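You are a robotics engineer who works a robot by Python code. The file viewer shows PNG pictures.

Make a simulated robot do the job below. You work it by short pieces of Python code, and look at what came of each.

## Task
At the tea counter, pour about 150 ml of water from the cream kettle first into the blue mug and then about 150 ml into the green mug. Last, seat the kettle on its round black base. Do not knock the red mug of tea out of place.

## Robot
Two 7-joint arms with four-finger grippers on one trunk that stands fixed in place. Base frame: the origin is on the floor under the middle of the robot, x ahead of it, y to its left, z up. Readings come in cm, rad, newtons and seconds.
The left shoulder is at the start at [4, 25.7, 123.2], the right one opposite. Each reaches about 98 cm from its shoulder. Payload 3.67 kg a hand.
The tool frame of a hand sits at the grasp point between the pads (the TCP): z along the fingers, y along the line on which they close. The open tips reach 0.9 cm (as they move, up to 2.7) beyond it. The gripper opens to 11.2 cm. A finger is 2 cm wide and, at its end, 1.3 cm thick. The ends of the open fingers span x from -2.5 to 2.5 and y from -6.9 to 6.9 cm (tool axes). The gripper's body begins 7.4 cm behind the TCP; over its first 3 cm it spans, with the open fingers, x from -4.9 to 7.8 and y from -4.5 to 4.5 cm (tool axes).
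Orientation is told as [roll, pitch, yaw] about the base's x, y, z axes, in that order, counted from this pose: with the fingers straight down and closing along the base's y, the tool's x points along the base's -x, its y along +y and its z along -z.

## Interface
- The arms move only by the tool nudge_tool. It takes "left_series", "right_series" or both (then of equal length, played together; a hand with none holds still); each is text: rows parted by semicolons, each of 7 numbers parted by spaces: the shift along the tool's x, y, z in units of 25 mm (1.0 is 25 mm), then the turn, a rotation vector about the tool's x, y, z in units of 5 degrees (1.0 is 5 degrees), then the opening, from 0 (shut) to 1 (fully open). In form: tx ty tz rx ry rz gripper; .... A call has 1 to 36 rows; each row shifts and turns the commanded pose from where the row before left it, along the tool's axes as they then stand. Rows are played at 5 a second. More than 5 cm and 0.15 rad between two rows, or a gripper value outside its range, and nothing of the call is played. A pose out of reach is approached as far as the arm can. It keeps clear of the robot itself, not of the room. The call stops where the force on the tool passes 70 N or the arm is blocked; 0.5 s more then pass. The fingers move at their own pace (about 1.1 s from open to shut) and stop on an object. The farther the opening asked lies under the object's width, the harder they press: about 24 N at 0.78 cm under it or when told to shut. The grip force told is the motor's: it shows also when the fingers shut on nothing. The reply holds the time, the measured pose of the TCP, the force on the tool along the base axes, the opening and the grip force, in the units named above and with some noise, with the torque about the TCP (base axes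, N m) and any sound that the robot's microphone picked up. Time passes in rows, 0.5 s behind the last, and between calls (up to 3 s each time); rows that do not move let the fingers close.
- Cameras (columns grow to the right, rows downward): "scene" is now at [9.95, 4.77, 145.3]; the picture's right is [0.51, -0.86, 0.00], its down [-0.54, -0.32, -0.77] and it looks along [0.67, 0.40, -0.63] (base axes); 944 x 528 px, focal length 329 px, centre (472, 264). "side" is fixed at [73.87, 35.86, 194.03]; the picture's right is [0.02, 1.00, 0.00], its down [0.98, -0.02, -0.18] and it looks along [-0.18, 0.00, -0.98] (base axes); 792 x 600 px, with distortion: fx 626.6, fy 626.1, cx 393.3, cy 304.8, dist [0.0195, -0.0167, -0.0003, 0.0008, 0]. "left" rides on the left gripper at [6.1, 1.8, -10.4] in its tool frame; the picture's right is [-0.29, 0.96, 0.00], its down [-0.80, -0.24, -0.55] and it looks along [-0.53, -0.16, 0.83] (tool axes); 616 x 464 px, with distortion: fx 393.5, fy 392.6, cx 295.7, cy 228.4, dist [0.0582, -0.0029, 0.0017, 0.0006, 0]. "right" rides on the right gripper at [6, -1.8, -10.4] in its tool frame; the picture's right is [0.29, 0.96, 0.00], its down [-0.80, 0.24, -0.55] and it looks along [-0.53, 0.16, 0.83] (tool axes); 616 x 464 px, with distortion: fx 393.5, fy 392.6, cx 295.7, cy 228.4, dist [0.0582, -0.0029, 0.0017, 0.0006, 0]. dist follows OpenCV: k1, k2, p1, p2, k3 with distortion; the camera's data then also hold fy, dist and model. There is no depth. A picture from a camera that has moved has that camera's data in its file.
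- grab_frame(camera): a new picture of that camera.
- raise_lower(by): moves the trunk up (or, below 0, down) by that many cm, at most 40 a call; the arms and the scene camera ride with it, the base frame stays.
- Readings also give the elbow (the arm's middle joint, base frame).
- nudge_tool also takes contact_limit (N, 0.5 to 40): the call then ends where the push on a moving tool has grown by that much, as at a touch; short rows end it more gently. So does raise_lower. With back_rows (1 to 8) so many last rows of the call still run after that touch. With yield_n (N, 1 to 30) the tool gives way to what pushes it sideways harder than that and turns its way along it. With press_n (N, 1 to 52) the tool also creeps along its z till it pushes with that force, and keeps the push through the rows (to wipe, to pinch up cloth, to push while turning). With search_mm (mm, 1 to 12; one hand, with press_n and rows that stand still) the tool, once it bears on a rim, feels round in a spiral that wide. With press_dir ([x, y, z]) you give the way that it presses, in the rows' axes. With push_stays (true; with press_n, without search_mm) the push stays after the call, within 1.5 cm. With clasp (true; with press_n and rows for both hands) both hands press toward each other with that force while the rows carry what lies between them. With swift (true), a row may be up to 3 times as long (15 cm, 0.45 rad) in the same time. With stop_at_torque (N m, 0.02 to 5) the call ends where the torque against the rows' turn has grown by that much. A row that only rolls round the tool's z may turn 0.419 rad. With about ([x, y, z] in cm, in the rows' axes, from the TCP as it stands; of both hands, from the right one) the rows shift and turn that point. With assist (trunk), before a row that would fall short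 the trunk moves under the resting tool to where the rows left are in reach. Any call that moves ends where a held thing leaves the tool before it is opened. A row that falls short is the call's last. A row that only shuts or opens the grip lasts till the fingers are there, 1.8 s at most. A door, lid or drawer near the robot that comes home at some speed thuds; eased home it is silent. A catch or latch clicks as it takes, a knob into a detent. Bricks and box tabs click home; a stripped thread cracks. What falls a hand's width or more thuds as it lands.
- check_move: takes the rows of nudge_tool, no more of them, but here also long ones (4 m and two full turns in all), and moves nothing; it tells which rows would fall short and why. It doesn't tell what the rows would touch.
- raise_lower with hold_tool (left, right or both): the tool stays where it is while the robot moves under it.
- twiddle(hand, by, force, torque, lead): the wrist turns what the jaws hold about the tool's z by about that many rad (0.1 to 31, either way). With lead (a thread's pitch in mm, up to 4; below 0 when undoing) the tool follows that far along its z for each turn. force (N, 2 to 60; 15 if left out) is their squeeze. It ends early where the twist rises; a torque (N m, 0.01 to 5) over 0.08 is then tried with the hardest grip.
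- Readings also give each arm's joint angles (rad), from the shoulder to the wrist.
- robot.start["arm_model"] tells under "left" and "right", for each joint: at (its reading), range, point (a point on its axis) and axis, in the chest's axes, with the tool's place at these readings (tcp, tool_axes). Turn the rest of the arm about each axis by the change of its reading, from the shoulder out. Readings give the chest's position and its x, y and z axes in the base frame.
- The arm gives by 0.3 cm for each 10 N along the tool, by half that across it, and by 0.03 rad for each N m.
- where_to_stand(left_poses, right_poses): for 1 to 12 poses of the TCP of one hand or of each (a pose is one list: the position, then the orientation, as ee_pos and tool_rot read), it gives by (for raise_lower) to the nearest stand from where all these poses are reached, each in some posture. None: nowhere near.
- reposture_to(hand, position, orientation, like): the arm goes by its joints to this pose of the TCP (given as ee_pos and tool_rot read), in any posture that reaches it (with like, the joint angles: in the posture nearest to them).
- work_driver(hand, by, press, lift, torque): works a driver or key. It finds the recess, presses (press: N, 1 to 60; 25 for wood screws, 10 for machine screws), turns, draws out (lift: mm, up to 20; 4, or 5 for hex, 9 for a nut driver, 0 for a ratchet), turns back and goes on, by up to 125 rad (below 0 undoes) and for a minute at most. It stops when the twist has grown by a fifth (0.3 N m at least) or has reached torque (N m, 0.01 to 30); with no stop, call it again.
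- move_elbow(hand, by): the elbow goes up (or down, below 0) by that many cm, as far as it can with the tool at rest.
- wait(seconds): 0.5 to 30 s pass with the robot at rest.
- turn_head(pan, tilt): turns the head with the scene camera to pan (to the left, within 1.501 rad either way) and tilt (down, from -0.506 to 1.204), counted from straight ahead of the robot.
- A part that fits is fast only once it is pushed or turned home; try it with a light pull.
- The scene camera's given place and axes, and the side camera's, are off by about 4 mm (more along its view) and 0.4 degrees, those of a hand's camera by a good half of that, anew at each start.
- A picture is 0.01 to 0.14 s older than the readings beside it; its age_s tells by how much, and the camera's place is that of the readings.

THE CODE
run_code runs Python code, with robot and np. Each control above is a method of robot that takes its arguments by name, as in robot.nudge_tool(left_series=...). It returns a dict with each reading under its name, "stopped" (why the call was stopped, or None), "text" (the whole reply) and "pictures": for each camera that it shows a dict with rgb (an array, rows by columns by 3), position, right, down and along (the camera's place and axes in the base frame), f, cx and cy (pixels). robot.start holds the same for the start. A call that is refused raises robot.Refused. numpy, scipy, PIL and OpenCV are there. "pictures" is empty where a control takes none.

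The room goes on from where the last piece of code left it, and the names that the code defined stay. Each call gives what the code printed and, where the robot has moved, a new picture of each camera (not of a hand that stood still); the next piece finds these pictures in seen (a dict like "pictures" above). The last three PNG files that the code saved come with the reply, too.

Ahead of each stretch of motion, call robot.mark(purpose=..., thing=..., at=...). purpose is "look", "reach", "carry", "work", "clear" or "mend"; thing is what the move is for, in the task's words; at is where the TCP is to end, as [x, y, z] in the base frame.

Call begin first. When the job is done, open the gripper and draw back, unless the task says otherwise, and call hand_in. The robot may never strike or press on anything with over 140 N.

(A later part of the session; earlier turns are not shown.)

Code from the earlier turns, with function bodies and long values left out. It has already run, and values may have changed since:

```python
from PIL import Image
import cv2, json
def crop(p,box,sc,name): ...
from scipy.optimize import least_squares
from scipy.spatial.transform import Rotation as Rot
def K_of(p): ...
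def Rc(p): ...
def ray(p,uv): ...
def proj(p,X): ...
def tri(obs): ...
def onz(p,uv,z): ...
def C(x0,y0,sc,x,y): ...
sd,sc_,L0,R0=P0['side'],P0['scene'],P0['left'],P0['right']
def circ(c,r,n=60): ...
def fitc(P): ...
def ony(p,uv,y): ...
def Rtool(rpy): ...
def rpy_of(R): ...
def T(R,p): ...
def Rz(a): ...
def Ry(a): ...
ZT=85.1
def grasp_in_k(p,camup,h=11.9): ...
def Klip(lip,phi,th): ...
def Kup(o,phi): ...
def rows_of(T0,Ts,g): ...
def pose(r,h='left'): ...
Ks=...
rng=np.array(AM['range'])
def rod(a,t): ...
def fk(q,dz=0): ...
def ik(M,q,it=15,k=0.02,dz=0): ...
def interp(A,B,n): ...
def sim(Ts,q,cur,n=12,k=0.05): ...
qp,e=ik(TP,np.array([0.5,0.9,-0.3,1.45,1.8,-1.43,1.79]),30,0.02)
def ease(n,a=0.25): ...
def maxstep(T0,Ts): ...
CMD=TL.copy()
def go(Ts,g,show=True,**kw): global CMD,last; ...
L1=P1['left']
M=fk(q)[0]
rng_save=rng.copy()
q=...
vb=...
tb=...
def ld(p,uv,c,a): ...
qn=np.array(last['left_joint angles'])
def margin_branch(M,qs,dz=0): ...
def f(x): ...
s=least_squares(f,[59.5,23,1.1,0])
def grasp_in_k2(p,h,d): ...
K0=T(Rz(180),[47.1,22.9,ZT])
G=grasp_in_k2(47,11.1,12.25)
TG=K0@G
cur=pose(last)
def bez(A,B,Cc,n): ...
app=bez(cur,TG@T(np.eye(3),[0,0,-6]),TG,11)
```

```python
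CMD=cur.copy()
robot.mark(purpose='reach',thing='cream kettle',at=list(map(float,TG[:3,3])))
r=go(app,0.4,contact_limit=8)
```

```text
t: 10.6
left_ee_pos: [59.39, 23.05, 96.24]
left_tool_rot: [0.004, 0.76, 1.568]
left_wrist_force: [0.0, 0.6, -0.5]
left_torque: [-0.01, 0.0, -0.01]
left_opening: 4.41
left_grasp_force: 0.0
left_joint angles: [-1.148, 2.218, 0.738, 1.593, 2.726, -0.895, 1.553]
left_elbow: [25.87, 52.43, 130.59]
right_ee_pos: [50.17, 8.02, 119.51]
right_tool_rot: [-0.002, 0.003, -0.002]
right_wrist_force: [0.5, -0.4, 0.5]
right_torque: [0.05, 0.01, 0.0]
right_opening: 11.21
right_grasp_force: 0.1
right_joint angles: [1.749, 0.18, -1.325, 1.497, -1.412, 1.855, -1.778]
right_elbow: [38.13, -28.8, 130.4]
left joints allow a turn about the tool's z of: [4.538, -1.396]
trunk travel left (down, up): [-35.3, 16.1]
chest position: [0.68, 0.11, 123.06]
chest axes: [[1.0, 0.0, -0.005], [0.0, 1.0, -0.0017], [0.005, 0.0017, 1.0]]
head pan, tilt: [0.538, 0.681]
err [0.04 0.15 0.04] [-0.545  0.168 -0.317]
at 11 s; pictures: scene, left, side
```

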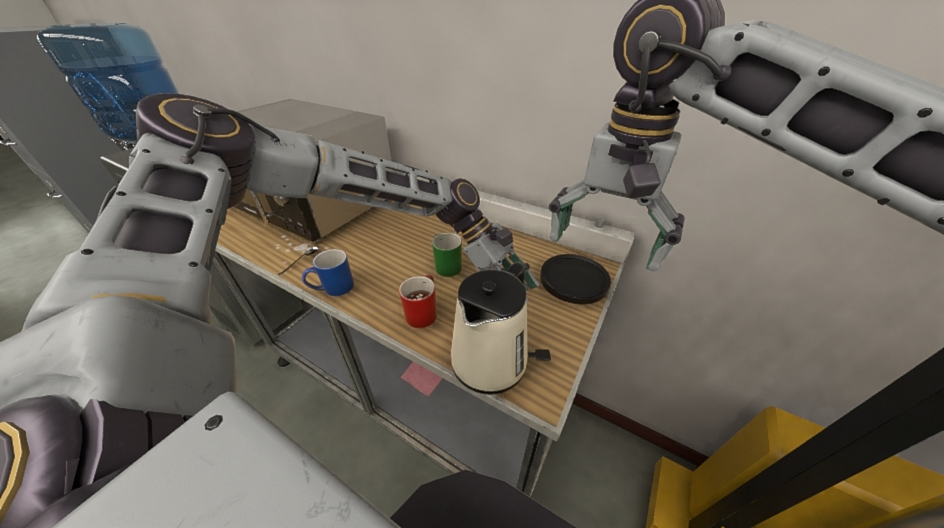

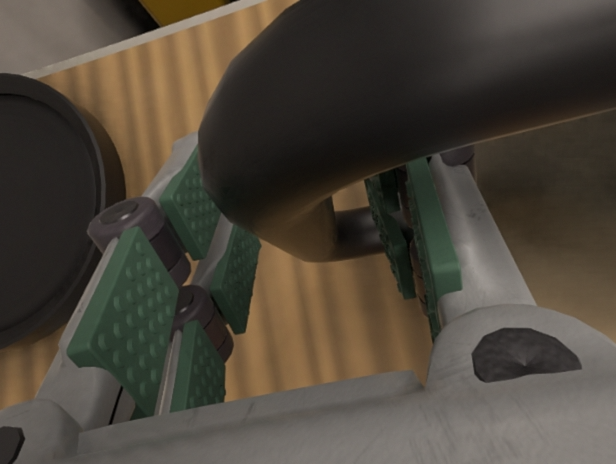

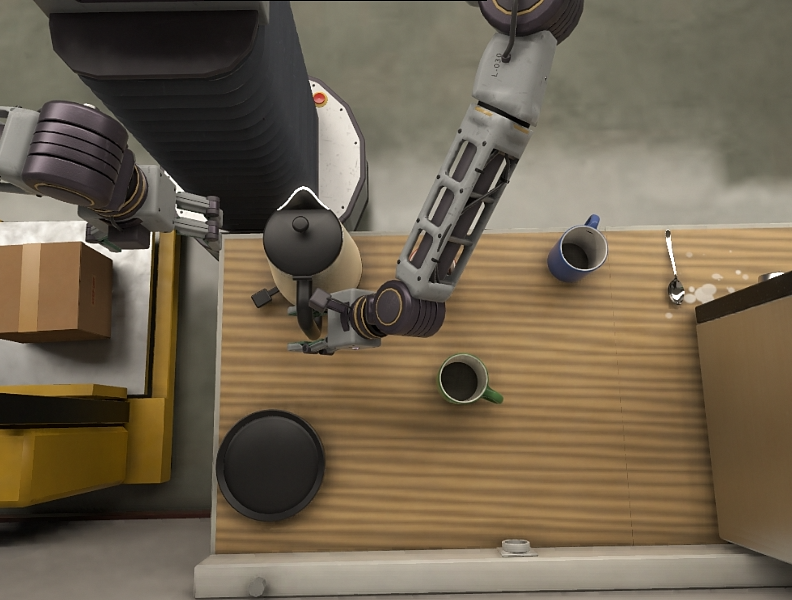

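```python
P2=dict(seen)
g=robot.grab_frame(camera='right');print(g.keys(), g.get('t'))
R2=g['pictures']['right']
def gam(p,gm=0.6):
    d=dict(p);d['rgb']=255*(np.asarray(p['rgb']).astype(float)/255)**gm;return d
def over(p,box,sc,name,curves,gm=0.7):
    im=Image.fromarray(gam(p,gm)['rgb'].astype(np.uint8)).crop(box);im=np.array(im.resize((int(im.width*sc),int(im.height*sc)),Image.LANCZOS))
    cols=[(255,0,0),(0,255,255),(255,255,0),(255,0,255),(0,255,0),(0,100,255)]
    for i,c in enumerate(curves):
        uv=(proj(p,np.atleast_2d(c))+0.5-np.array(box[:2]))*sc
        for u in uv:
            if np.all(np.abs(u)<1e4): cv2.circle(im,(int(round(u[0])),int(round(u[1]))),2,cols[i%6],-1)
    Image.fromarray(im).save(name)
bar=np.array([[59.3-0.053*(z-96),22.8,z] for z in np.arange(90,103)])
over(R2,(350,110,510,270),6,'a.png',[bar])
over(P2['left'],(140,0,500,340),3,'b.png',[bar])
```

```text
dict_keys(['stopped', 'text', 'taken', 'pictures']) None
at 11 s; pictures: a.png, b.png
```

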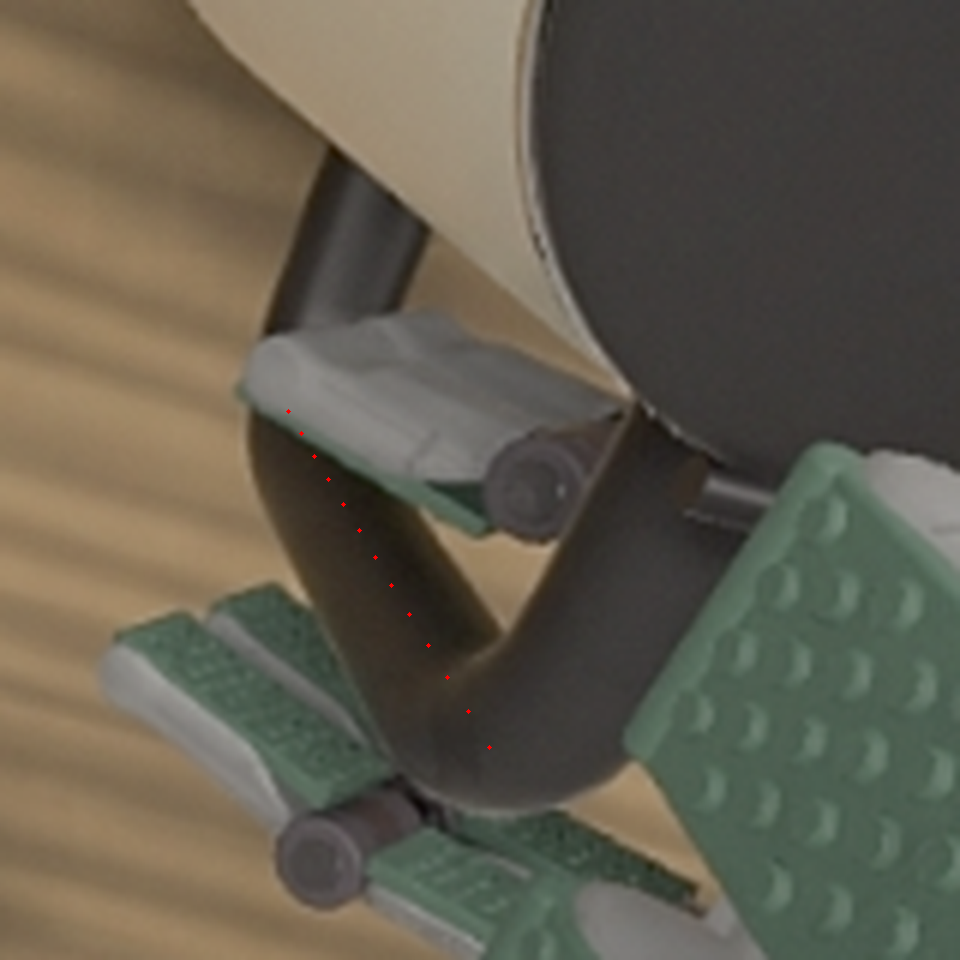

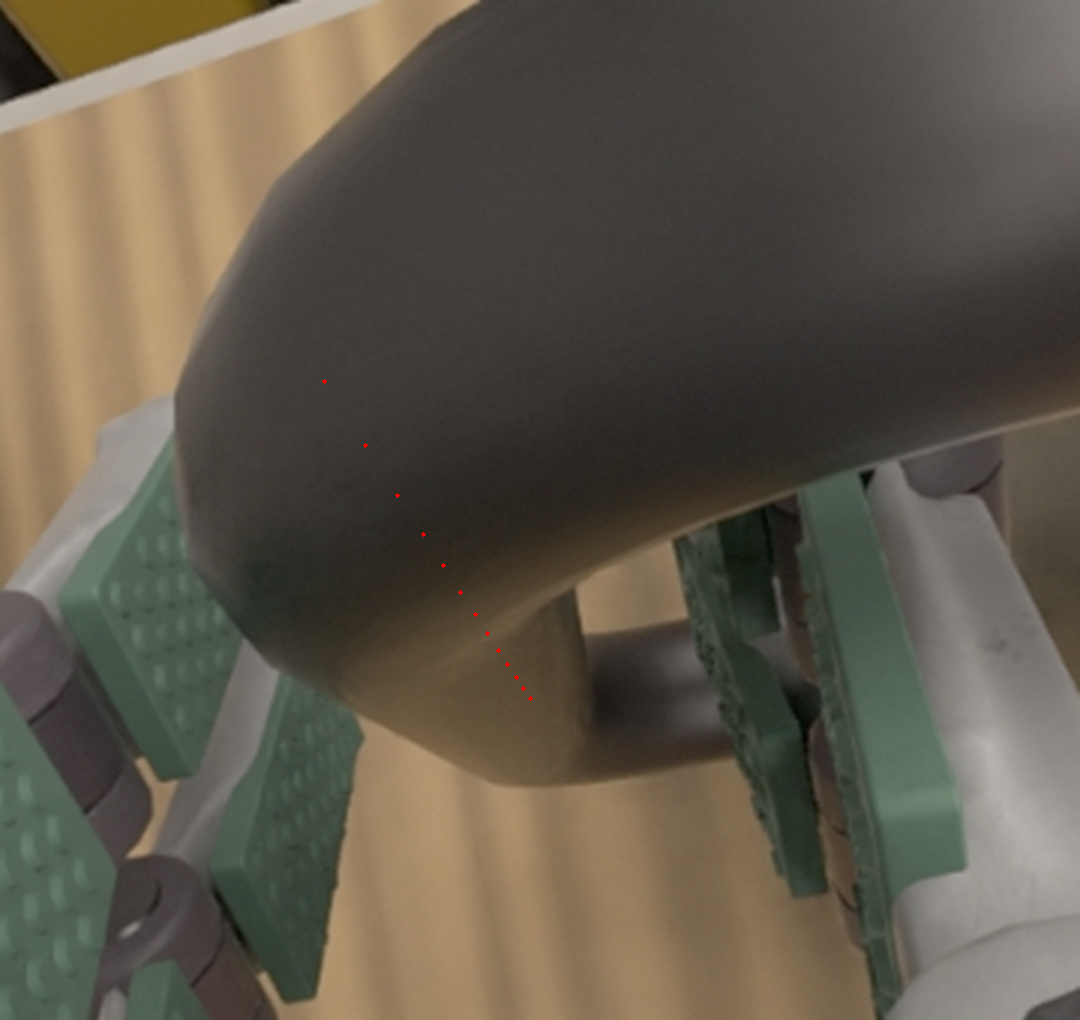

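```python
L2=P2['left']
vb2=vb[:8]+[(L2,C(140,0,3,*u)) for u in [(370,722),(420,750),(470,775),(578,600),(585,655)]]
def f(x):
    a=np.array([x[3],0,1.]);a/=np.linalg.norm(a)
    return [ld(p,u,np.array([x[0],x[1],96]),a)-x[2] for p,u in vb2]
s=least_squares(f,[59.5,23,1.1,0]);print(s.x,s.fun)
M=pose(last);Mi=np.linalg.inv(M)
def ontool_y(p,uv,y,M):
    Mi=np.linalg.inv(M);o=Mi[:3,:3]@p['position']+Mi[:3,3];v=Mi[:3,:3]@ray(p,uv);return o+v*(y-o[1])/v[1]
for u in [(95,600),(195,775),(240,865),(316,998),(362,738)]:
    print(u,ontool_y(L2,C(140,0,3,*u),-2.2,M))
for z in range(92,101): print(z,(Mi@np.array([s.x[0]+s.x[3]*(z-96),s.x[1],z,1]))[:3])
```

```text
[59.247 23.466  1.074 -0.057] [ 0.038  0.039 -0.007 -0.064  0.096  0.053  0.024 -0.025  0.016  0.01  -0.032 -0.046 -0.101]
(95, 600) [ 2.589 -2.2   -2.527]
(195, 775) [ 0.758 -2.2   -2.473]
(240, 865) [-0.256 -2.2   -2.542]
(316, 998) [-2.149 -2.2   -2.476]
(362, 738) [-2.418 -2.2    2.193]
92 [-3.223 -0.097  2.786]
93 [-2.534 -0.036  2.062]
94 [-1.845  0.024  1.337]
95 [-1.156  0.084  0.613]
96 [-0.467  0.144 -0.112]
97 [ 0.223  0.204 -0.836]
98 [ 0.912  0.265 -1.561]
99 [ 1.601  0.325 -2.285]
100 [ 2.29   0.385 -3.01 ]
at 11 s; pictures: none, as the robot has not moved
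```

```python
r=go([CMD]*4,0.0)
R3=robot.grab_frame(camera='right')['pictures']['right']
over(R3,(350,110,510,270),6,'a.png',[bar])
```

```text
t: 12.0
left_ee_pos: [59.4, 23.0, 96.21]
left_tool_rot: [-0.028, 0.756, 1.547]
left_wrist_force: [-1.6, -0.7, -0.4]
left_mean force: [-0.16, -0.07, 0.03]
left_torque: [0.05, -0.77, 0.05]
left_opening: 2.49
left_grasp_force: 22.9
left_joint angles: [-1.147, 2.21, 0.738, 1.606, 2.716, -0.874, 1.545]
left_elbow: [25.63, 52.71, 130.29]
right_ee_pos: [50.17, 8.03, 119.51]
right_tool_rot: [-0.002, 0.003, 0.0]
right_wrist_force: [-0.3, -0.2, -0.3]
right_mean force: [0.07, 0.0, 0.23]
right_torque: [0.01, 0.0, 0.01]
right_opening: 11.21
right_grasp_force: 0.1
right_joint angles: [1.749, 0.18, -1.325, 1.497, -1.414, 1.855, -1.778]
right_elbow: [38.13, -28.8, 130.4]
left joints allow a turn about the tool's z of: [4.538, -1.396]
trunk travel left (down, up): [-35.3, 16.1]
chest position: [0.66, 0.12, 123.06]
chest axes: [[1.0, 0.0, -0.0048], [0.0, 1.0, -0.0018], [0.0048, 0.0018, 1.0]]
head pan, tilt: [0.538, 0.681]
err [0.05 0.1  0.01] [-0.329 -1.166 -0.266]
at 12 s; pictures: scene, left, side, a.png
```

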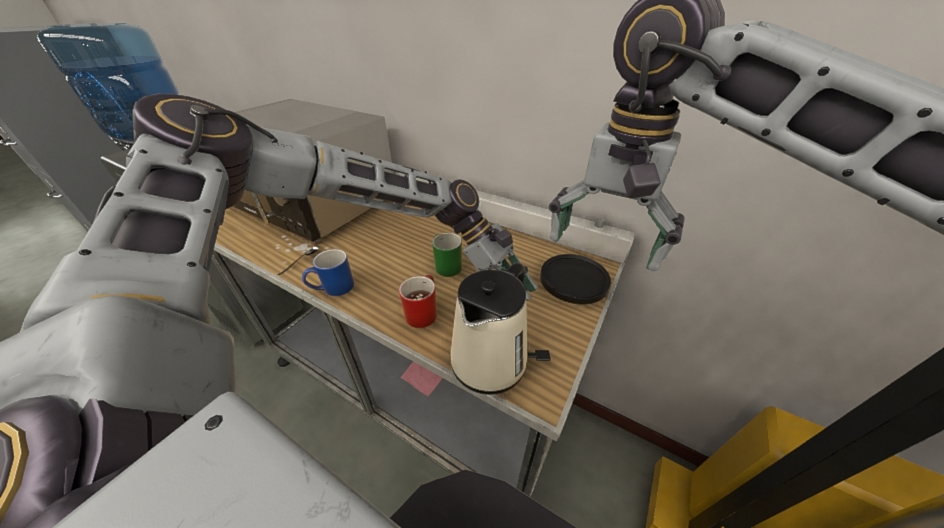

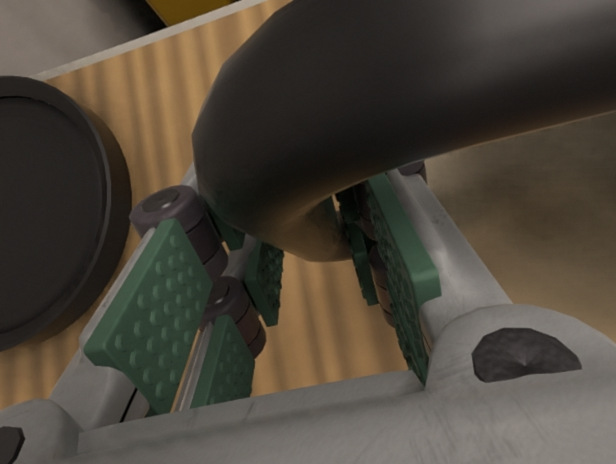

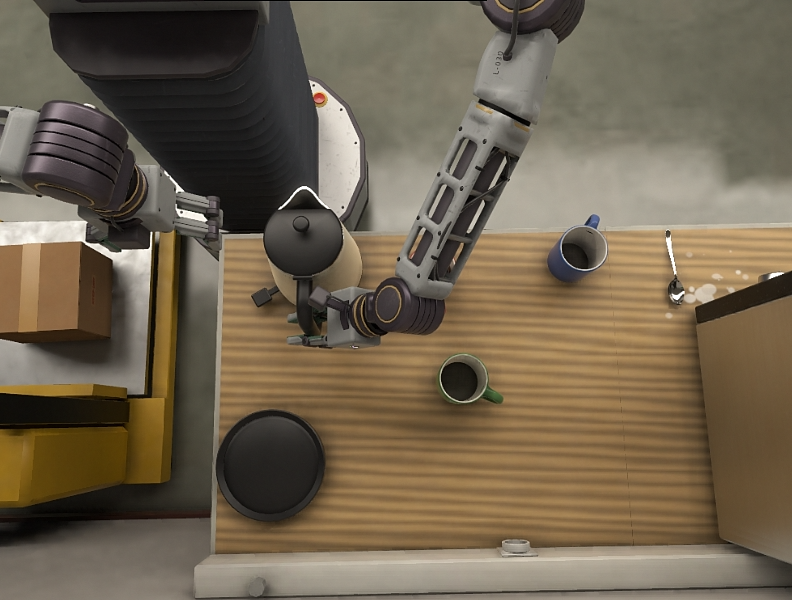

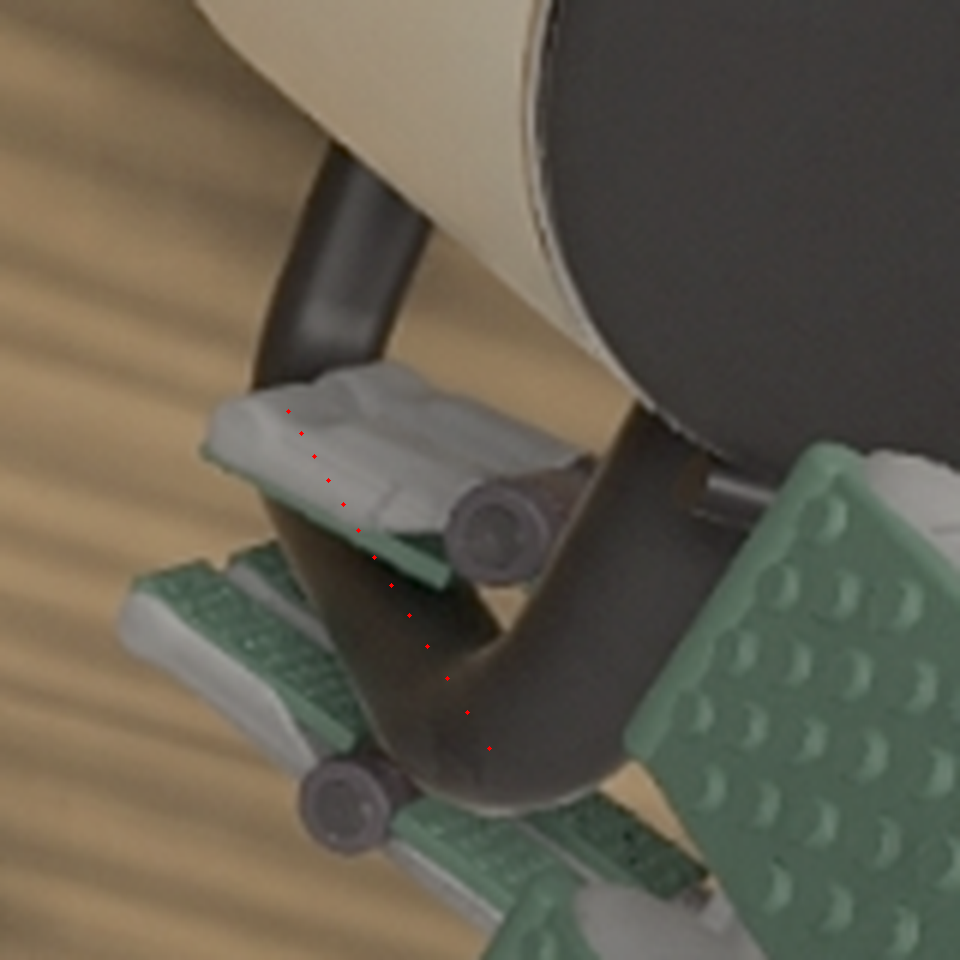

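```python
P3=dict(seen);M_grip=pose(last)
def sh(M,d): 
    N=M.copy();N[:3,3]+=d;return N
robot.mark(purpose='carry',thing='cream kettle',at=[39.0,85.0,110.0])
lift=[sh(CMD,np.array([0,0.3,3.5])*t) for t in ease(8,0.4)]
r=go(lift+[lift[-1]]*4,0.0)
R4=robot.grab_frame(camera='right')['pictures']['right']
crop(R4,(300,0,616,280),3,'a.png')
```

```text
t: 15.4
left_ee_pos: [59.4, 23.31, 99.64]
left_tool_rot: [0.004, 0.755, 1.566]
left_wrist_force: [-0.4, -1.1, -14.5]
left_mean force: [0.09, 0.15, -14.59]
left_torque: [0.01, -1.59, 0.0]
left_opening: 2.53
left_grasp_force: 23.4
left_joint angles: [-1.073, 2.201, 0.731, 1.614, 2.712, -0.944, 1.602]
left_elbow: [25.03, 52.84, 131.65]
right_ee_pos: [50.24, 8.03, 119.48]
right_tool_rot: [-0.002, 0.003, -0.002]
right_wrist_force: [-0.6, 0.1, 0.3]
right_mean force: [-0.24, -0.28, 0.02]
right_torque: [0.0, -0.01, -0.04]
right_opening: 11.21
right_grasp_force: 0.0
right_joint angles: [1.749, 0.182, -1.325, 1.501, -1.412, 1.855, -1.777]
right_elbow: [38.64, -28.7, 130.28]
left joints allow a turn about the tool's z of: [4.538, -1.396]
trunk travel left (down, up): [-35.3, 16.1]
chest position: [0.65, 0.3, 123.06]
chest axes: [[1.0, 0.0, -0.0061], [0.0, 1.0, -0.0022], [0.0061, 0.0022, 1.0]]
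head pan, tilt: [0.538, 0.681]
err [ 0.05  0.11 -0.06] [-0.258  0.168 -0.431]
at 15 s; pictures: scene, left, side, a.png
```

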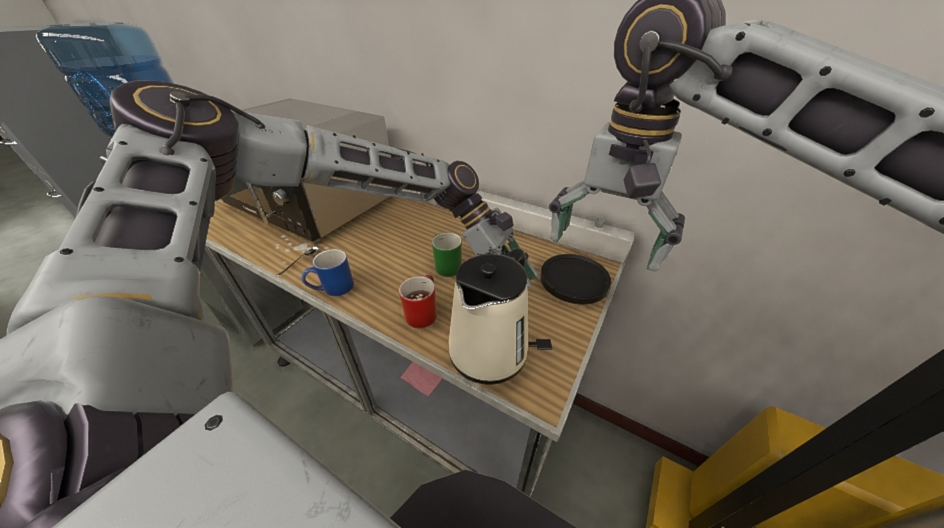

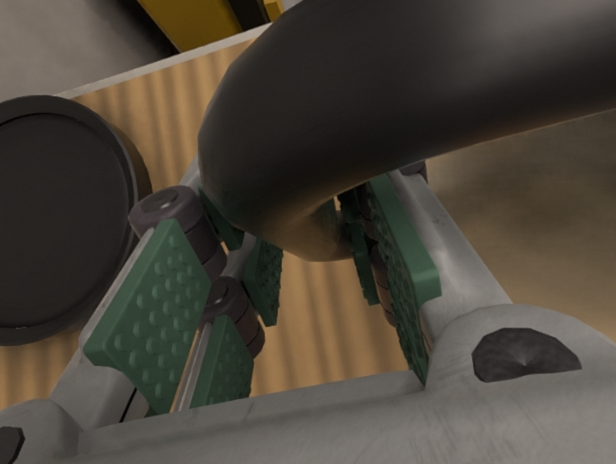

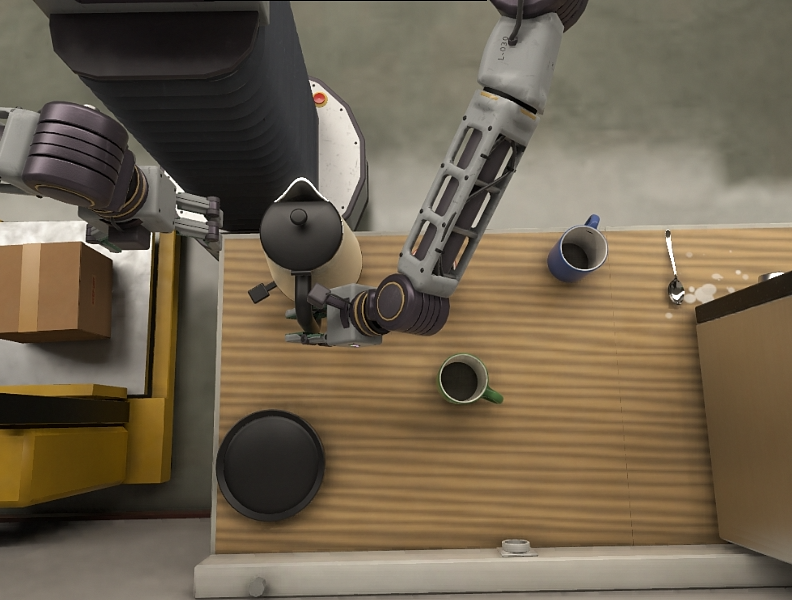

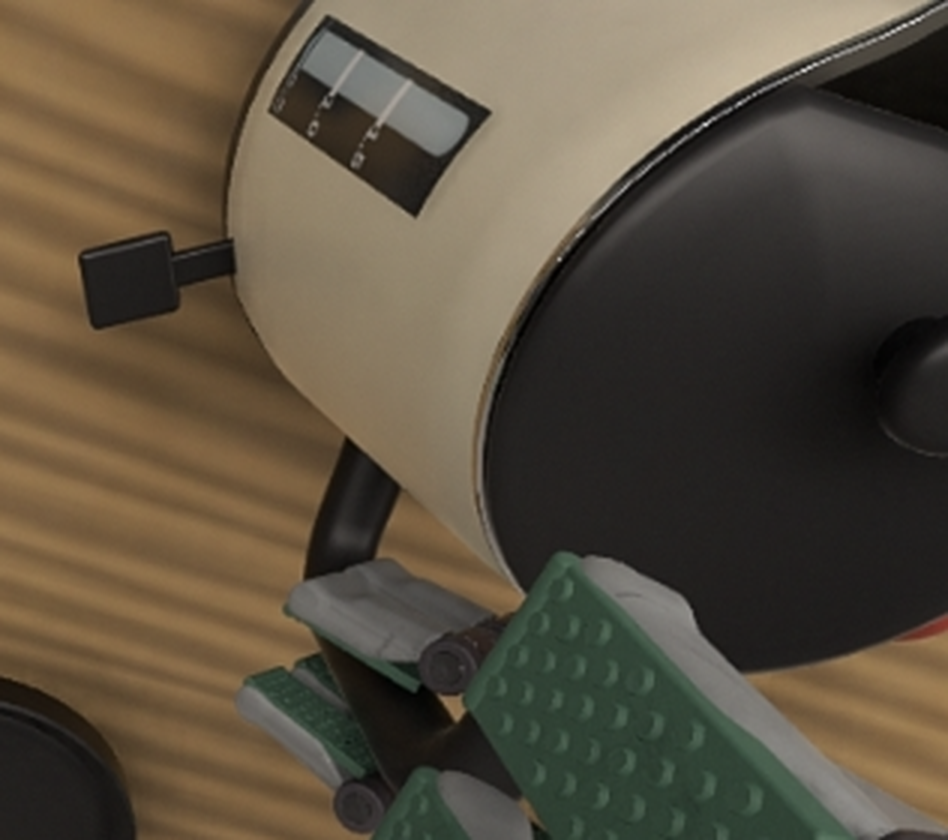

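```python
P4=dict(seen)
# profile from silhouettes in the start scene picture
def closest(p,uv,c):
    v=ray(p,uv);o=np.array(p['position']);t=((c-o[:2])@v[:2])/(v[:2]@v[:2]);X=o+t*v;return round(X[2]-ZT,1),round(np.linalg.norm(X[:2]-c),2)
c=np.array([47.15,22.85])
for u in [(194,350),(186,400),(178,470),(168,540),(160,600),(160,660),(168,710),(537,380),(539,450),(541,520),(542,580),(541,650),(530,700)]:
    print(u,closest(sc_,C(420,230,5,*u),c))
def rout(z): return np.interp(z,[0,1,5,10,15,20],[7.6,7.8,7.75,7.2,6.5,5.9])
def onbody(p,uv,K):
    Ki=np.linalg.inv(K);o=Ki[:3,:3]@p['position']+Ki[:3,3];v=Ki[:3,:3]@ray(p,uv)
    for t in np.arange(5,120,0.02):
        X=o+t*v
        if 0<X[2]<20 and np.hypot(X[0],X[1])<rout(X[2]): return X
for u in [(325,28),(358,62),(405,88)]: print('gauge',onbody(R0,C(300,0,3.5,*u),K0))
for u in [(272,590),(272,420)]: print('gauge sc',onbody(sc_,C(500,320,14,*u),K0))
def tf(K,P): return np.atleast_2d(P)@K[:3,:3].T+K[:3,3]
K0i=np.linalg.inv(K0)
FE={k:tf(K0i,np.array(v))[0] for k,v in dict(knob=[45.893,22.877,107.78],spout=[39.272,22.852,104.829],lever=[52.61,13.223,87.894],hinge=[53.428,23.012,105.386]).items()}
FE['cR']=tf(K0i,tri([(sd,C(220,160,5,550,246)),(sc_,C(420,230,5,200,340))])[0])[0]
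FE['cL']=tf(K0i,tri([(sd,C(220,160,5,283,250)),(sc_,C(420,230,5,437,434))])[0])[0]
print(FE)
def kcurves(K): return [tf(K,circ([0,0,z],rout(z),40)) for z in [0,5,10,15,20]]+[tf(K,np.array(list(FE.values())))]
over(sc_,(420,230,620,410),5,'a.png',kcurves(K0))
Kn=pose(last)@np.linalg.inv(G)
over(P4['scene'],(420,230,620,410),5,'b.png',kcurves(Kn))
over(P4['side'],(220,160,420,360),5,'c.png',kcurves(Kn))
```

```text
(194, 350) (np.float64(18.8), np.float64(5.93))
(186, 400) (np.float64(16.3), np.float64(6.29))
(178, 470) (np.float64(12.6), np.float64(6.7))
(168, 540) (np.float64(8.6), np.float64(7.22))
(160, 600) (np.float64(5.0), np.float64(7.68))
(160, 660) (np.float64(0.9), np.float64(7.84))
(168, 710) (np.float64(-2.9), np.float64(7.64))
(537, 380) (np.float64(18.4), np.float64(6.21))
(539, 450) (np.float64(15.0), np.float64(6.65))
(541, 520) (np.float64(11.3), np.float64(7.13))
(542, 580) (np.float64(7.9), np.float64(7.54))
(541, 650) (np.float64(3.6), np.float64(7.97))
(530, 700) (np.float64(0.1), np.float64(7.89))
gauge [2.367 7.387 4.085]
gauge [2.016 7.171 7.704]
gauge [ 1.939  6.798 10.918]
gauge sc [1.841 7.245 7.454]
gauge sc [ 1.737  6.871 10.77 ]
{'knob': array([ 1.207,  0.023, 22.68 ]), 'spout': array([ 7.828,  0.048, 19.729]), 'lever': array([-5.51 ,  9.677,  2.794]), 'hinge': array([-6.328, -0.112, 20.286]), 'cR': array([ 4.126, -4.103, 20.398]), 'cL': array([ 3.987,  4.239, 20.358])}
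at 15 s; pictures: a.png, b.png, c.png
```

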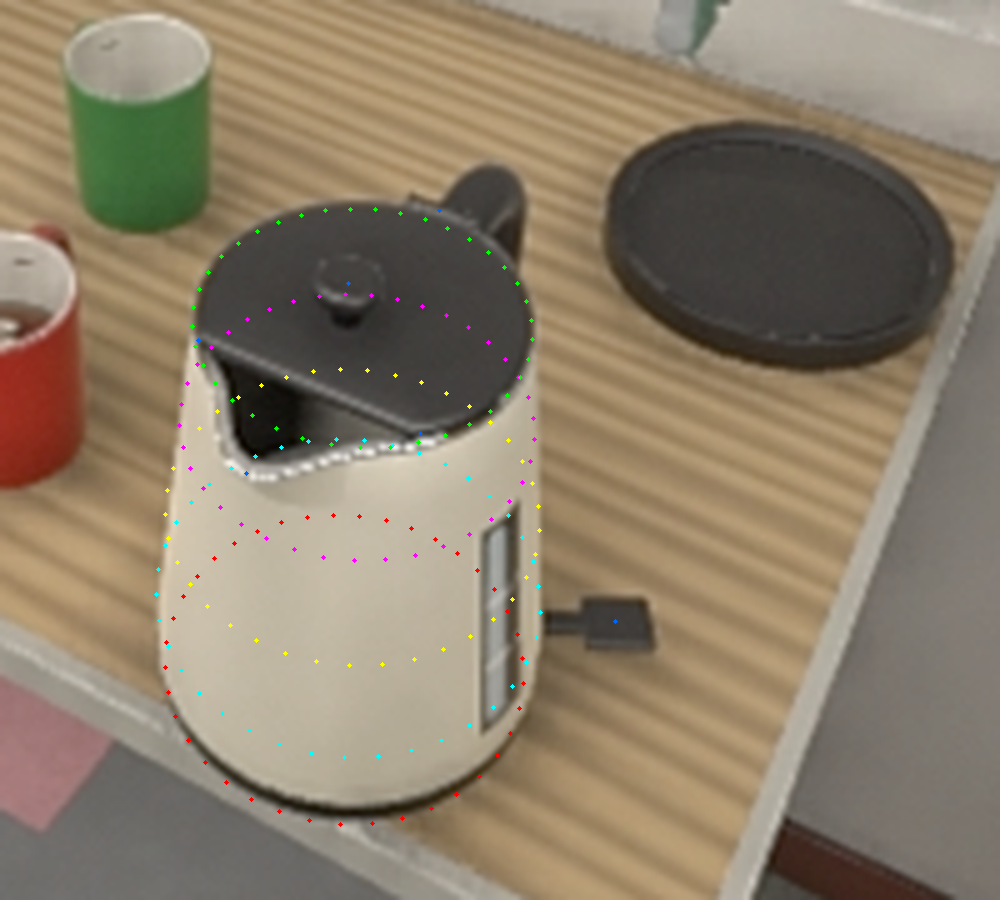

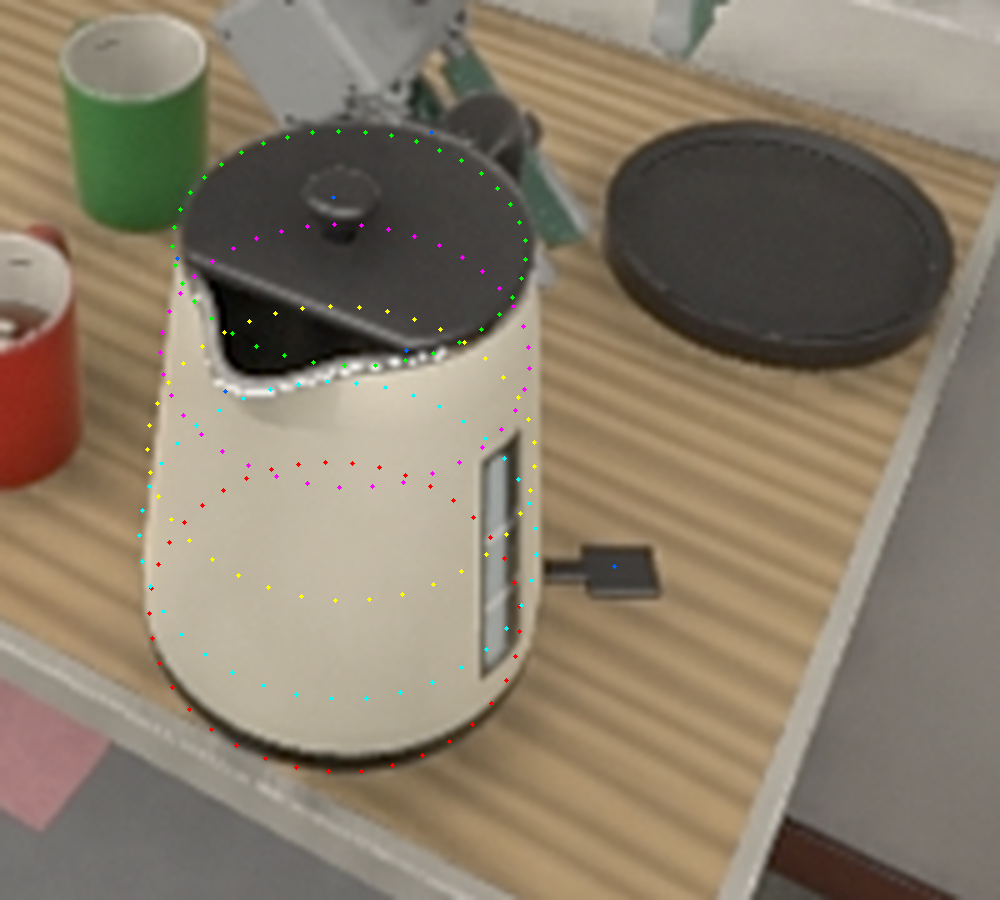

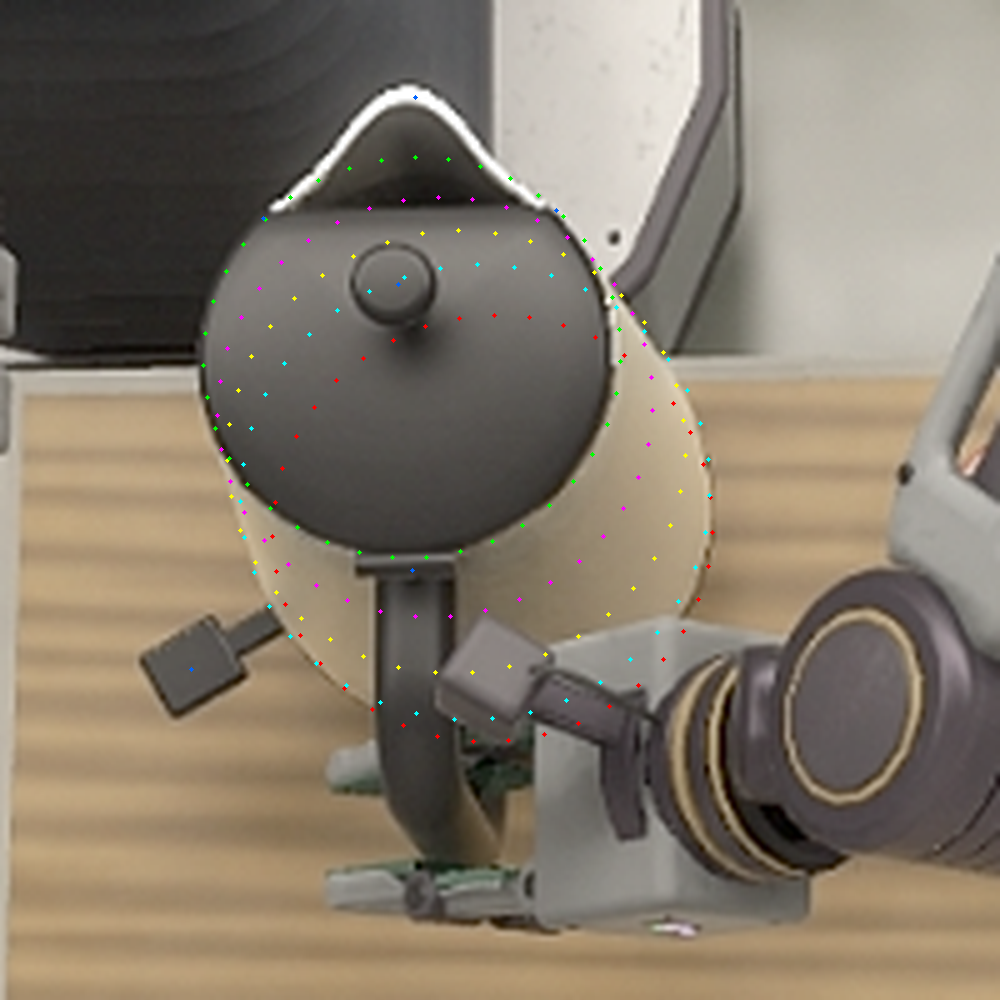

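```python
xs=np.arange(-7.9,8,0.2);zs=np.arange(0.85,19.9,0.2)
XX,ZZ=np.meshgrid(xs,zs)
def vox(rf): return 2*np.sqrt(np.maximum(0,rf(ZZ)**2-XX**2))*0.04
W1=vox(lambda z:6.87+0*z);W2=vox(lambda z:rout(z)-0.3)
def cap(W,lip,th):
    c,s=np.cos(np.radians(th)),np.sin(np.radians(th));h=(ZZ-lip[1])*c-(XX-lip[0])*s
    return (W*np.clip(0.5-h/0.2,0,1)).sum()
for th in range(40,95,5): print(th,[round(cap(W,l,th)) for W,l in [(W1,(6.87,19.8)),(W1,(7.7,19.8)),(W2,(7.6,19.7)),(W2,(5.7,19.9))]])
# mugs: rim outer edge points
bl_s=[C(390,200,4.5,*u) for u in [(870,112),(930,130),(972,175),(982,220),(965,275),(920,311),(865,321),(805,297),(770,250),(765,205),(785,158),(825,123)]]
bl_c=[C(290,215,5.5,*u) for u in [(131,262),(148,224),(190,197),(245,186),(295,197),(317,226),(300,263),(255,289),(195,298),(150,288)]]
gr_s=[C(390,200,4.5,*u) for u in [(330,688),(400,712),(437,765),(443,815),(420,872),(375,908),(325,917),(265,893),(226,845),(219,795),(240,738),(280,702)]]
gr_c=[C(290,215,5.5,*u) for u in [(784,148),(800,117),(835,101),(875,97),(920,108),(949,143),(935,175),(895,193),(845,195),(803,180)]]
gr_l=[C(130,120,3.5,*u) for u in [(701,645),(720,602),(760,577),(810,569),(865,585),(897,630),(880,677),(835,705),(780,712),(725,690)]]
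def fitring(obs,x0):
    def f(x): return np.concatenate([np.linalg.norm(onz(p,u,x[2])[:,:2]-x[:2],axis=1)-x[3] for p,u in obs])
    s=least_squares(f,x0);return s.x,np.round(s.fun.std(),3)
print(fitring([(sd,bl_s),(sc_,bl_c)],[46.8,67.4,94.8,4]))
print(fitring([(sd,gr_s),(sc_,gr_c)],[67.6,47,94.8,4]),fitring([(sd,gr_s),(sc_,gr_c),(L0,gr_l)],[67.6,47,94.8,4]))
```

```text
40 [1968, 1865, 1978, 2208]
45 [1805, 1683, 1797, 2075]
50 [1609, 1463, 1565, 1910]
55 [1369, 1198, 1284, 1692]
60 [1100, 924, 1003, 1426]
65 [842, 671, 745, 1158]
70 [606, 448, 516, 903]
75 [396, 258, 321, 668]
80 [218, 109, 161, 456]
85 [78, 14, 47, 269]
90 [0, 0, 0, 116]
(array([46.821, 67.394, 95.109,  3.973]), np.float64(0.114))
(array([67.576, 46.887, 95.17 ,  3.993]), np.float64(0.111)) (array([67.539, 47.038, 94.99 ,  3.975]), np.float64(0.196))
at 15 s; pictures: none, as the robot has not moved
```

```python
from scipy.interpolate import PchipInterpolator, CubicSpline
BLUE=np.array([46.8,67.4,95.0]);GREEN=np.array([67.55,46.95,95.0]);RED=np.array([49.45,42.65,95.0])
LIP=np.array([7.83,0,19.75]);KC=np.array([0,0,10.])
cloud=np.vstack([circ([0,0,z],rout(z),48) for z in np.arange(0,20.1,1)]+[circ([0,0,0],r_,30) for r_ in [2,4,6]]+[np.array([[7.9,0,19.75],[7.3,0,18.7],[6.8,0,17.5],[7.2,1.2,19.8],[7.2,-1.2,19.8],[1.2,0,22.8],[-6.2,10.9,2.8],[-7.2,10.2,2.8],[-5.1,11.4,2.8]]),np.array([[-13.4,0,z] for z in range(3,19)])])
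def dbox(P,lo,hi): return np.linalg.norm(np.maximum(0,np.maximum(np.array(lo)-P,P-np.array(hi))),axis=1).min()
def dmug(P,c): return np.hypot(np.maximum(0,np.linalg.norm(P[:,:2]-c[:2],axis=1)-4.05),np.maximum(0,P[:,2]-c[2])).min()
def clear(K):
    P=tf(K,cloud)
    return np.array([dmug(P,RED),dmug(P,BLUE),dmug(P,GREEN),dbox(P,[40,5,0],[96,150,ZT]),dbox(P,[53,88.5,85],[96,140,114]),min(dbox(P,[47.3,0,118.4],[53,16,130]),dbox(P,[42,3,126],[56,13,150])),dbox(P,[94.7,0,0],[100,150,200])])
def Kc(c,phi,th):
    R=Rz(phi)@Ry(th);return T(R,np.array(c)-R@KC)
def liph(th): return np.interp(th,[40,52,60,68,75,95],[8.5,5.0,3.3,2.4,2.1,2.0])
def Kpour(mug,phi,th,back=1.2,off=np.zeros(3)): return Klip(mug+off+Rz(phi)@np.array([-back,0,liph(th)]),phi,th)
def key(K,phi,th): return np.r_[tf(K,KC)[0],phi,th]
def spline(keys,n,a=0.2):
    keys=np.array(keys);w=np.array([1,1,1,0.3,0.45]);d=np.r_[0,np.cumsum(np.linalg.norm(np.diff(keys,axis=0)*w,axis=1))]
    cs=PchipInterpolator(d/d[-1],keys);v=cs(ease(n,a));return [Kc(k[:3],k[3],k[4]) for k in v],v
PHB=296
Know=CMD@np.linalg.inv(G)
keys=[key(Know,180,0),[46.3,28.5,108.3,187,0],[43,49,110.5,232,0],[39.5,71,111,278,16],key(Kpour(BLUE,PHB,52),PHB,52)]
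Kp,v=spline(keys,36)
for K,vv in list(zip(Kp,v))[::2]+[(Kp[-1],v[-1])]: print(np.round(vv,1),np.round(clear(K),1))
for th in [55,60,65,70,75,80,90]: print(th,np.round(clear(Kpour(BLUE,PHB,th)),1))
Ts=[k@G for k in Kp];print(maxstep(CMD,Ts))
print(robot.check_move(left_series=rows_of(CMD,Ts,0))['text'])
print(robot.check_move(left_series=rows_of(CMD,Ts[1::2]+[Kpour(BLUE,PHB,th)@G for th in range(55,95,3)],0))['text'])
_=sim(Ts[1::2]+[Kpour(BLUE,PHB,th)@G for th in range(60,95,10)],np.array(last['left_joint angles']),CMD,4)
```

```text
[ 47.1  23.2  98.7 180.    0. ] [ 7.7 32.3 19.5  3.6 57.8  9.8 34.2]
[ 47.   23.6  99.9 180.4   0. ] [ 7.3 31.9 19.2  4.8 57.4  8.7 34.3]
[ 46.8  25.1 103.8 182.    0. ] [ 5.9 30.5 18.3  8.7 55.9  5.6 34.5]
[ 46.4  27.8 108.  186.    0. ] [ 4.6 28.  16.4 12.9 53.2  6.  35. ]
[ 45.8  31.7 109.  192.7   0. ] [ 4.  24.4 13.1 13.9 49.5  9.7 35.8]
[ 45.   36.5 109.7 203.2   0. ] [ 4.7 19.9 10.7 14.6 44.8 14.5 37.4]
[ 44.2  41.8 110.1 215.6   0. ] [ 5.1 15.  11.9 15.  38.9 19.7 38.7]
[ 43.3  47.1 110.4 227.7   0. ] [ 5.4 10.5 11.4 15.3 31.5 25.  39. ]
[ 42.5  52.1 110.6 238.5   0.4] [ 5.6  7.1 12.4 15.5 25.2 30.  39.7]
[ 41.5  57.4 110.8 249.7   2.6] [ 7.7  6.1 16.3 15.3 19.5 34.6 40.6]
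[ 40.5  62.6 110.9 260.6   6.3] [12.4  6.  20.8 15.  15.7 38.7 42. ]
[ 39.8  67.3 111.  270.4  11. ] [17.4  5.  24.5 14.6 13.  42.4 43.6]
[ 39.5  71.1 111.  278.2  16.1] [21.7  4.4 27.8 14.2  8.5 45.3 44.9]
[ 39.6  74.  109.9 284.3  22.9] [24.8  3.6 30.3 12.6  6.1 47.6 45.9]
[ 39.8  76.6 107.  289.6  32.3] [25.2  5.  30.6  9.4  5.2 50.1 46.9]
[ 40.2  78.5 103.5 293.6  42.6] [23.2  5.  28.   5.9  5.8 52.8 46.1]
[ 40.6  79.5 101.  295.5  49.6] [22.6  4.  26.9  3.7  5.9 54.5 45.2]
[ 40.8  79.7 100.2 296.   51.9] [22.5  3.4 26.6  3.   5.8 55.  44.9]
[ 40.8  79.7 100.2 296.   52. ] [22.5  3.4 26.6  3.   5.8 55.  44.9]
55 [22.4  3.3 26.5  3.2  5.8 55.  44.8]
60 [22.2  2.8 26.4  3.6  5.7 54.6 44.6]
65 [22.1  2.7 26.3  4.6  5.6 54.2 44.4]
70 [22.   2.2 26.2  5.8  5.4 53.8 44.1]
75 [21.9  2.  26.1  7.3  5.1 53.3 43.9]
80 [21.8  2.  26.1  8.9  4.8 52.8 43.6]
90 [21.   2.  24.9 11.9  3.9 51.4 43. ]
(np.float64(3.99), 0.109)
every row is in reach
every row is in reach
[ 59.3  23.4 100.1] [-1.09  2.21  0.75  1.59  2.71 -0.95  1.61] e0.000 elb [ 25.  53. 132.] wr [ 59.  38. 116.]
[ 59.2  24.4 102.6] [-1.03  2.18  0.74  1.61  2.69 -0.98  1.65] e0.000 elb [ 24.  53. 132.] wr [ 59.  40. 119.]
[ 58.9  27.1 107.3] [-0.92  2.11  0.73  1.63  2.65 -1.05  1.73] e0.000 elb [ 21.  55. 133.] wr [ 58.  42. 123.]
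[ 58.2  31.5 109.7] [-0.82  2.01  0.69  1.64  2.6  -1.09  1.81] e0.000 elb [ 18.  57. 133.] wr [ 56.  46. 126.]
[ 57.1  37.7 110.5] [-0.68  1.85  0.61  1.67  2.48 -1.11  1.92] e0.000 elb [ 13.  59. 130.] wr [ 53.  52. 127.]
[ 55.3  45.1 111.1] [-0.48  1.62  0.54  1.69  2.25 -1.19  2.12] e0.000 elb [  8.  61. 125.] wr [ 48.  58. 127.]
[ 52.9  52.6 111.4] [-0.38  1.36  0.65  1.7   1.96 -1.33  2.31] e0.000 elb [  4.  61. 117.] wr [ 43.  64. 128.]
[ 50.3  59.3 111.6] [-0.4   1.21  0.82  1.69  1.78 -1.42  2.41] e0.000 elb [  2.  59. 113.] wr [ 38.  68. 128.]
[ 47.3  65.7 112.1] [-0.43  1.12  0.96  1.68  1.64 -1.46  2.48] e0.000 elb [  0.  59. 111.] wr [ 34.  72. 128.]
[ 44.1  71.8 112.8] [-0.45  1.05  1.09  1.68  1.49 -1.48  2.53] e0.000 elb [ -1.  58. 109.] wr [ 29.  74. 129.]
[ 41.   77.  113.8] [-0.47  1.01  1.18  1.68  1.33 -1.47  2.58] e0.000 elb [ -2.  57. 108.] wr [ 26.  76. 130.]
[ 38.6  81.  114.9] [-0.47  0.99  1.23  1.7   1.17 -1.46  2.63] e0.000 elb [ -3.  57. 108.] wr [ 24.  76. 131.]
[ 37.3  83.6 115.7] [-0.46  0.98  1.24  1.72  1.01 -1.44  2.67] e0.000 elb [ -3.  57. 107.] wr [ 24.  75. 131.]
[ 36.6  85.3 115.2] [-0.45  0.94  1.2   1.77  0.82 -1.39  2.7 ] e0.000 elb [ -3.  56. 106.] wr [ 24.  74. 130.]
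[ 36.6  86.1 113.6] [-0.43  0.89  1.11  1.84  0.57 -1.34  2.74] e0.000 elb [ -3.  55. 105.] wr [ 26.  71. 126.]
[ 37.3  86.  111.7] [-0.39  0.84  1.    1.88  0.34 -1.29  2.75] e0.000 elb [ -3.  54. 103.] wr [ 28.  69. 123.]
[ 37.8  85.8 110.7] [-0.32  0.79  0.93  1.89  0.2  -1.28  2.72] e0.000 elb [ -1.  52. 101.] wr [ 30.  68. 121.]
[ 37.9  85.7 110.5] [-0.24  0.74  0.91  1.89  0.14 -1.28  2.66] e0.000 elb [ 0. 51. 99.] wr [ 30.  68. 120.]
[ 38.6  84.2 111.4] [-0.2   0.7   0.85  1.94 -0.01 -1.26  2.61] e0.000 elb [ 1. 50. 98.] wr [ 31.  65. 119.]
[ 39.7  82.  113.2] [-0.18  0.67  0.78  2.   -0.19 -1.25  2.56] e0.000 elb [ 2. 49. 97.] wr [ 33.  62. 119.]
[ 41.   79.3 115.3] [-0.15  0.65  0.7   2.04 -0.37 -1.24  2.51] e0.000 elb [ 2. 49. 96.] wr [ 34.  58. 118.]
[ 42.5  76.3 117.1] [-0.13  0.63  0.61  2.08 -0.55 -1.21  2.47] e0.000 elb [ 3. 48. 96.] wr [ 36.  55. 117.]
at 15 s; pictures: scene, side
```

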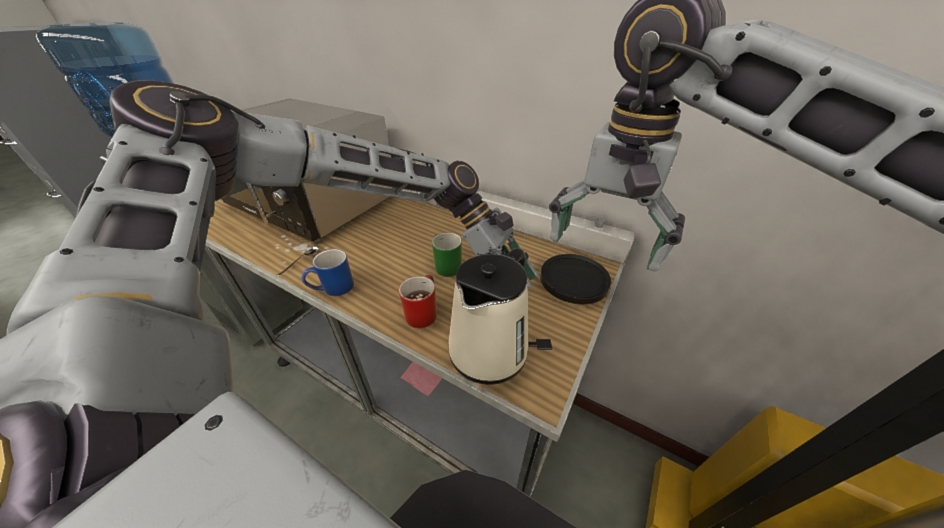

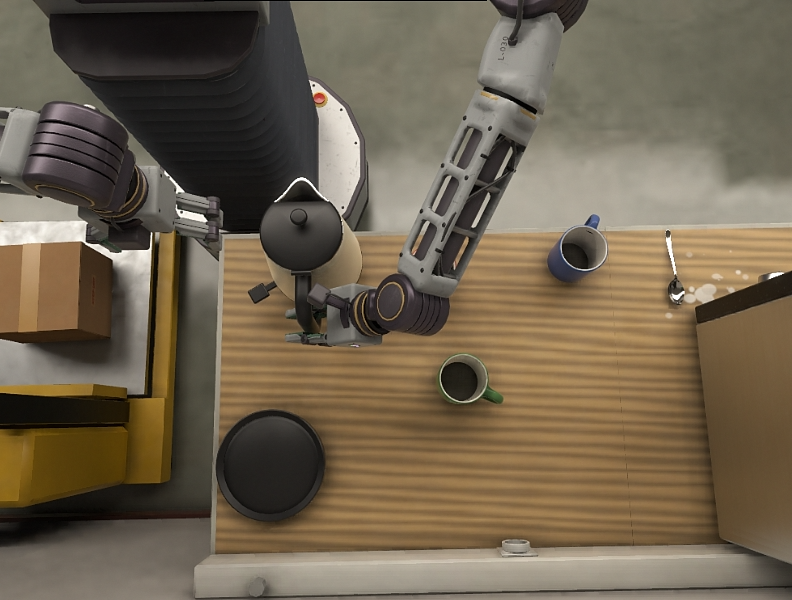

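```python
keys[-1]=key(Kpour(BLUE,PHB,50),PHB,50)
Kp,v=spline(keys,36,0.22)
Ts=[k@G for k in Kp];print(maxstep(CMD,Ts))
robot.mark(purpose='carry',thing='cream kettle',at=list(map(float,Ts[-1][:3,3])))
r=go(Ts,0.0)
w=robot.wait(seconds=4);print(w['text'])
```

```text
(np.float64(4.05), 0.111)
t: 23.9
left_ee_pos: [38.11, 86.28, 110.05]
left_tool_rot: [-1.009, 0.453, 2.973]
left_wrist_force: [-0.2, 0.4, -14.1]
left_torque: [0.53, 0.24, 0.0]
left_opening: 2.33
left_grasp_force: 23.2
left_joint angles: [-0.438, 0.843, 0.974, 1.888, 0.278, -1.26, 2.803]
left_elbow: [-3.39, 53.76, 103.31]
right_ee_pos: [50.23, 8.13, 119.35]
right_tool_rot: [-0.002, 0.003, -0.002]
right_wrist_force: [0.2, -0.8, 0.4]
right_torque: [0.0, -0.04, 0.0]
right_opening: 11.21
right_grasp_force: 0.1
right_joint angles: [1.747, 0.187, -1.325, 1.501, -1.412, 1.855, -1.782]
right_elbow: [38.39, -28.96, 130.16]
left joints allow a turn about the tool's z of: [6.109, -4.538]
trunk travel left (down, up): [-35.3, 16.1]
chest position: [0.57, 0.43, 123.09]
chest axes: [[1.0, 0.0, -0.0045], [0.0, 1.0, -0.0044], [0.0045, 0.0044, 1.0]]
head pan, tilt: [0.538, 0.681]
err [ 0.399  0.245 -0.355] [-0.57   0.143 -0.405]
t: 27.9
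left_ee_pos: [38.09, 86.29, 110.02]
left_tool_rot: [-1.009, 0.453, 2.973]
left_wrist_force: [-0.8, -0.1, -14.9]
left_mean force: [0.11, 0.08, -14.56]
left_torque: [0.56, 0.36, 0.0]
left_opening: 2.33
left_grasp_force: 24.3
left_joint angles: [-0.438, 0.843, 0.976, 1.888, 0.278, -1.26, 2.801]
left_elbow: [-3.39, 53.76, 103.31]
right_ee_pos: [50.22, 8.14, 119.35]
right_tool_rot: [-0.002, 0.003, -0.002]
right_wrist_force: [0.4, 0.2, -1.0]
right_mean force: [0.06, -0.07, 0.04]
right_torque: [0.03, 0.0, -0.02]
right_opening: 11.21
right_grasp_force: 0.0
right_joint angles: [1.747, 0.187, -1.325, 1.501, -1.412, 1.855, -1.782]
right_elbow: [38.39, -28.96, 130.16]
trunk travel left (down, up): [-35.3, 16.1]
chest position: [0.57, 0.44, 123.09]
chest axes: [[1.0, 0.0, -0.0044], [0.0, 1.0, -0.0045], [0.0044, 0.0045, 1.0]]
head pan, tilt: [0.538, 0.681]
at 28 s; pictures: scene, left, side
```

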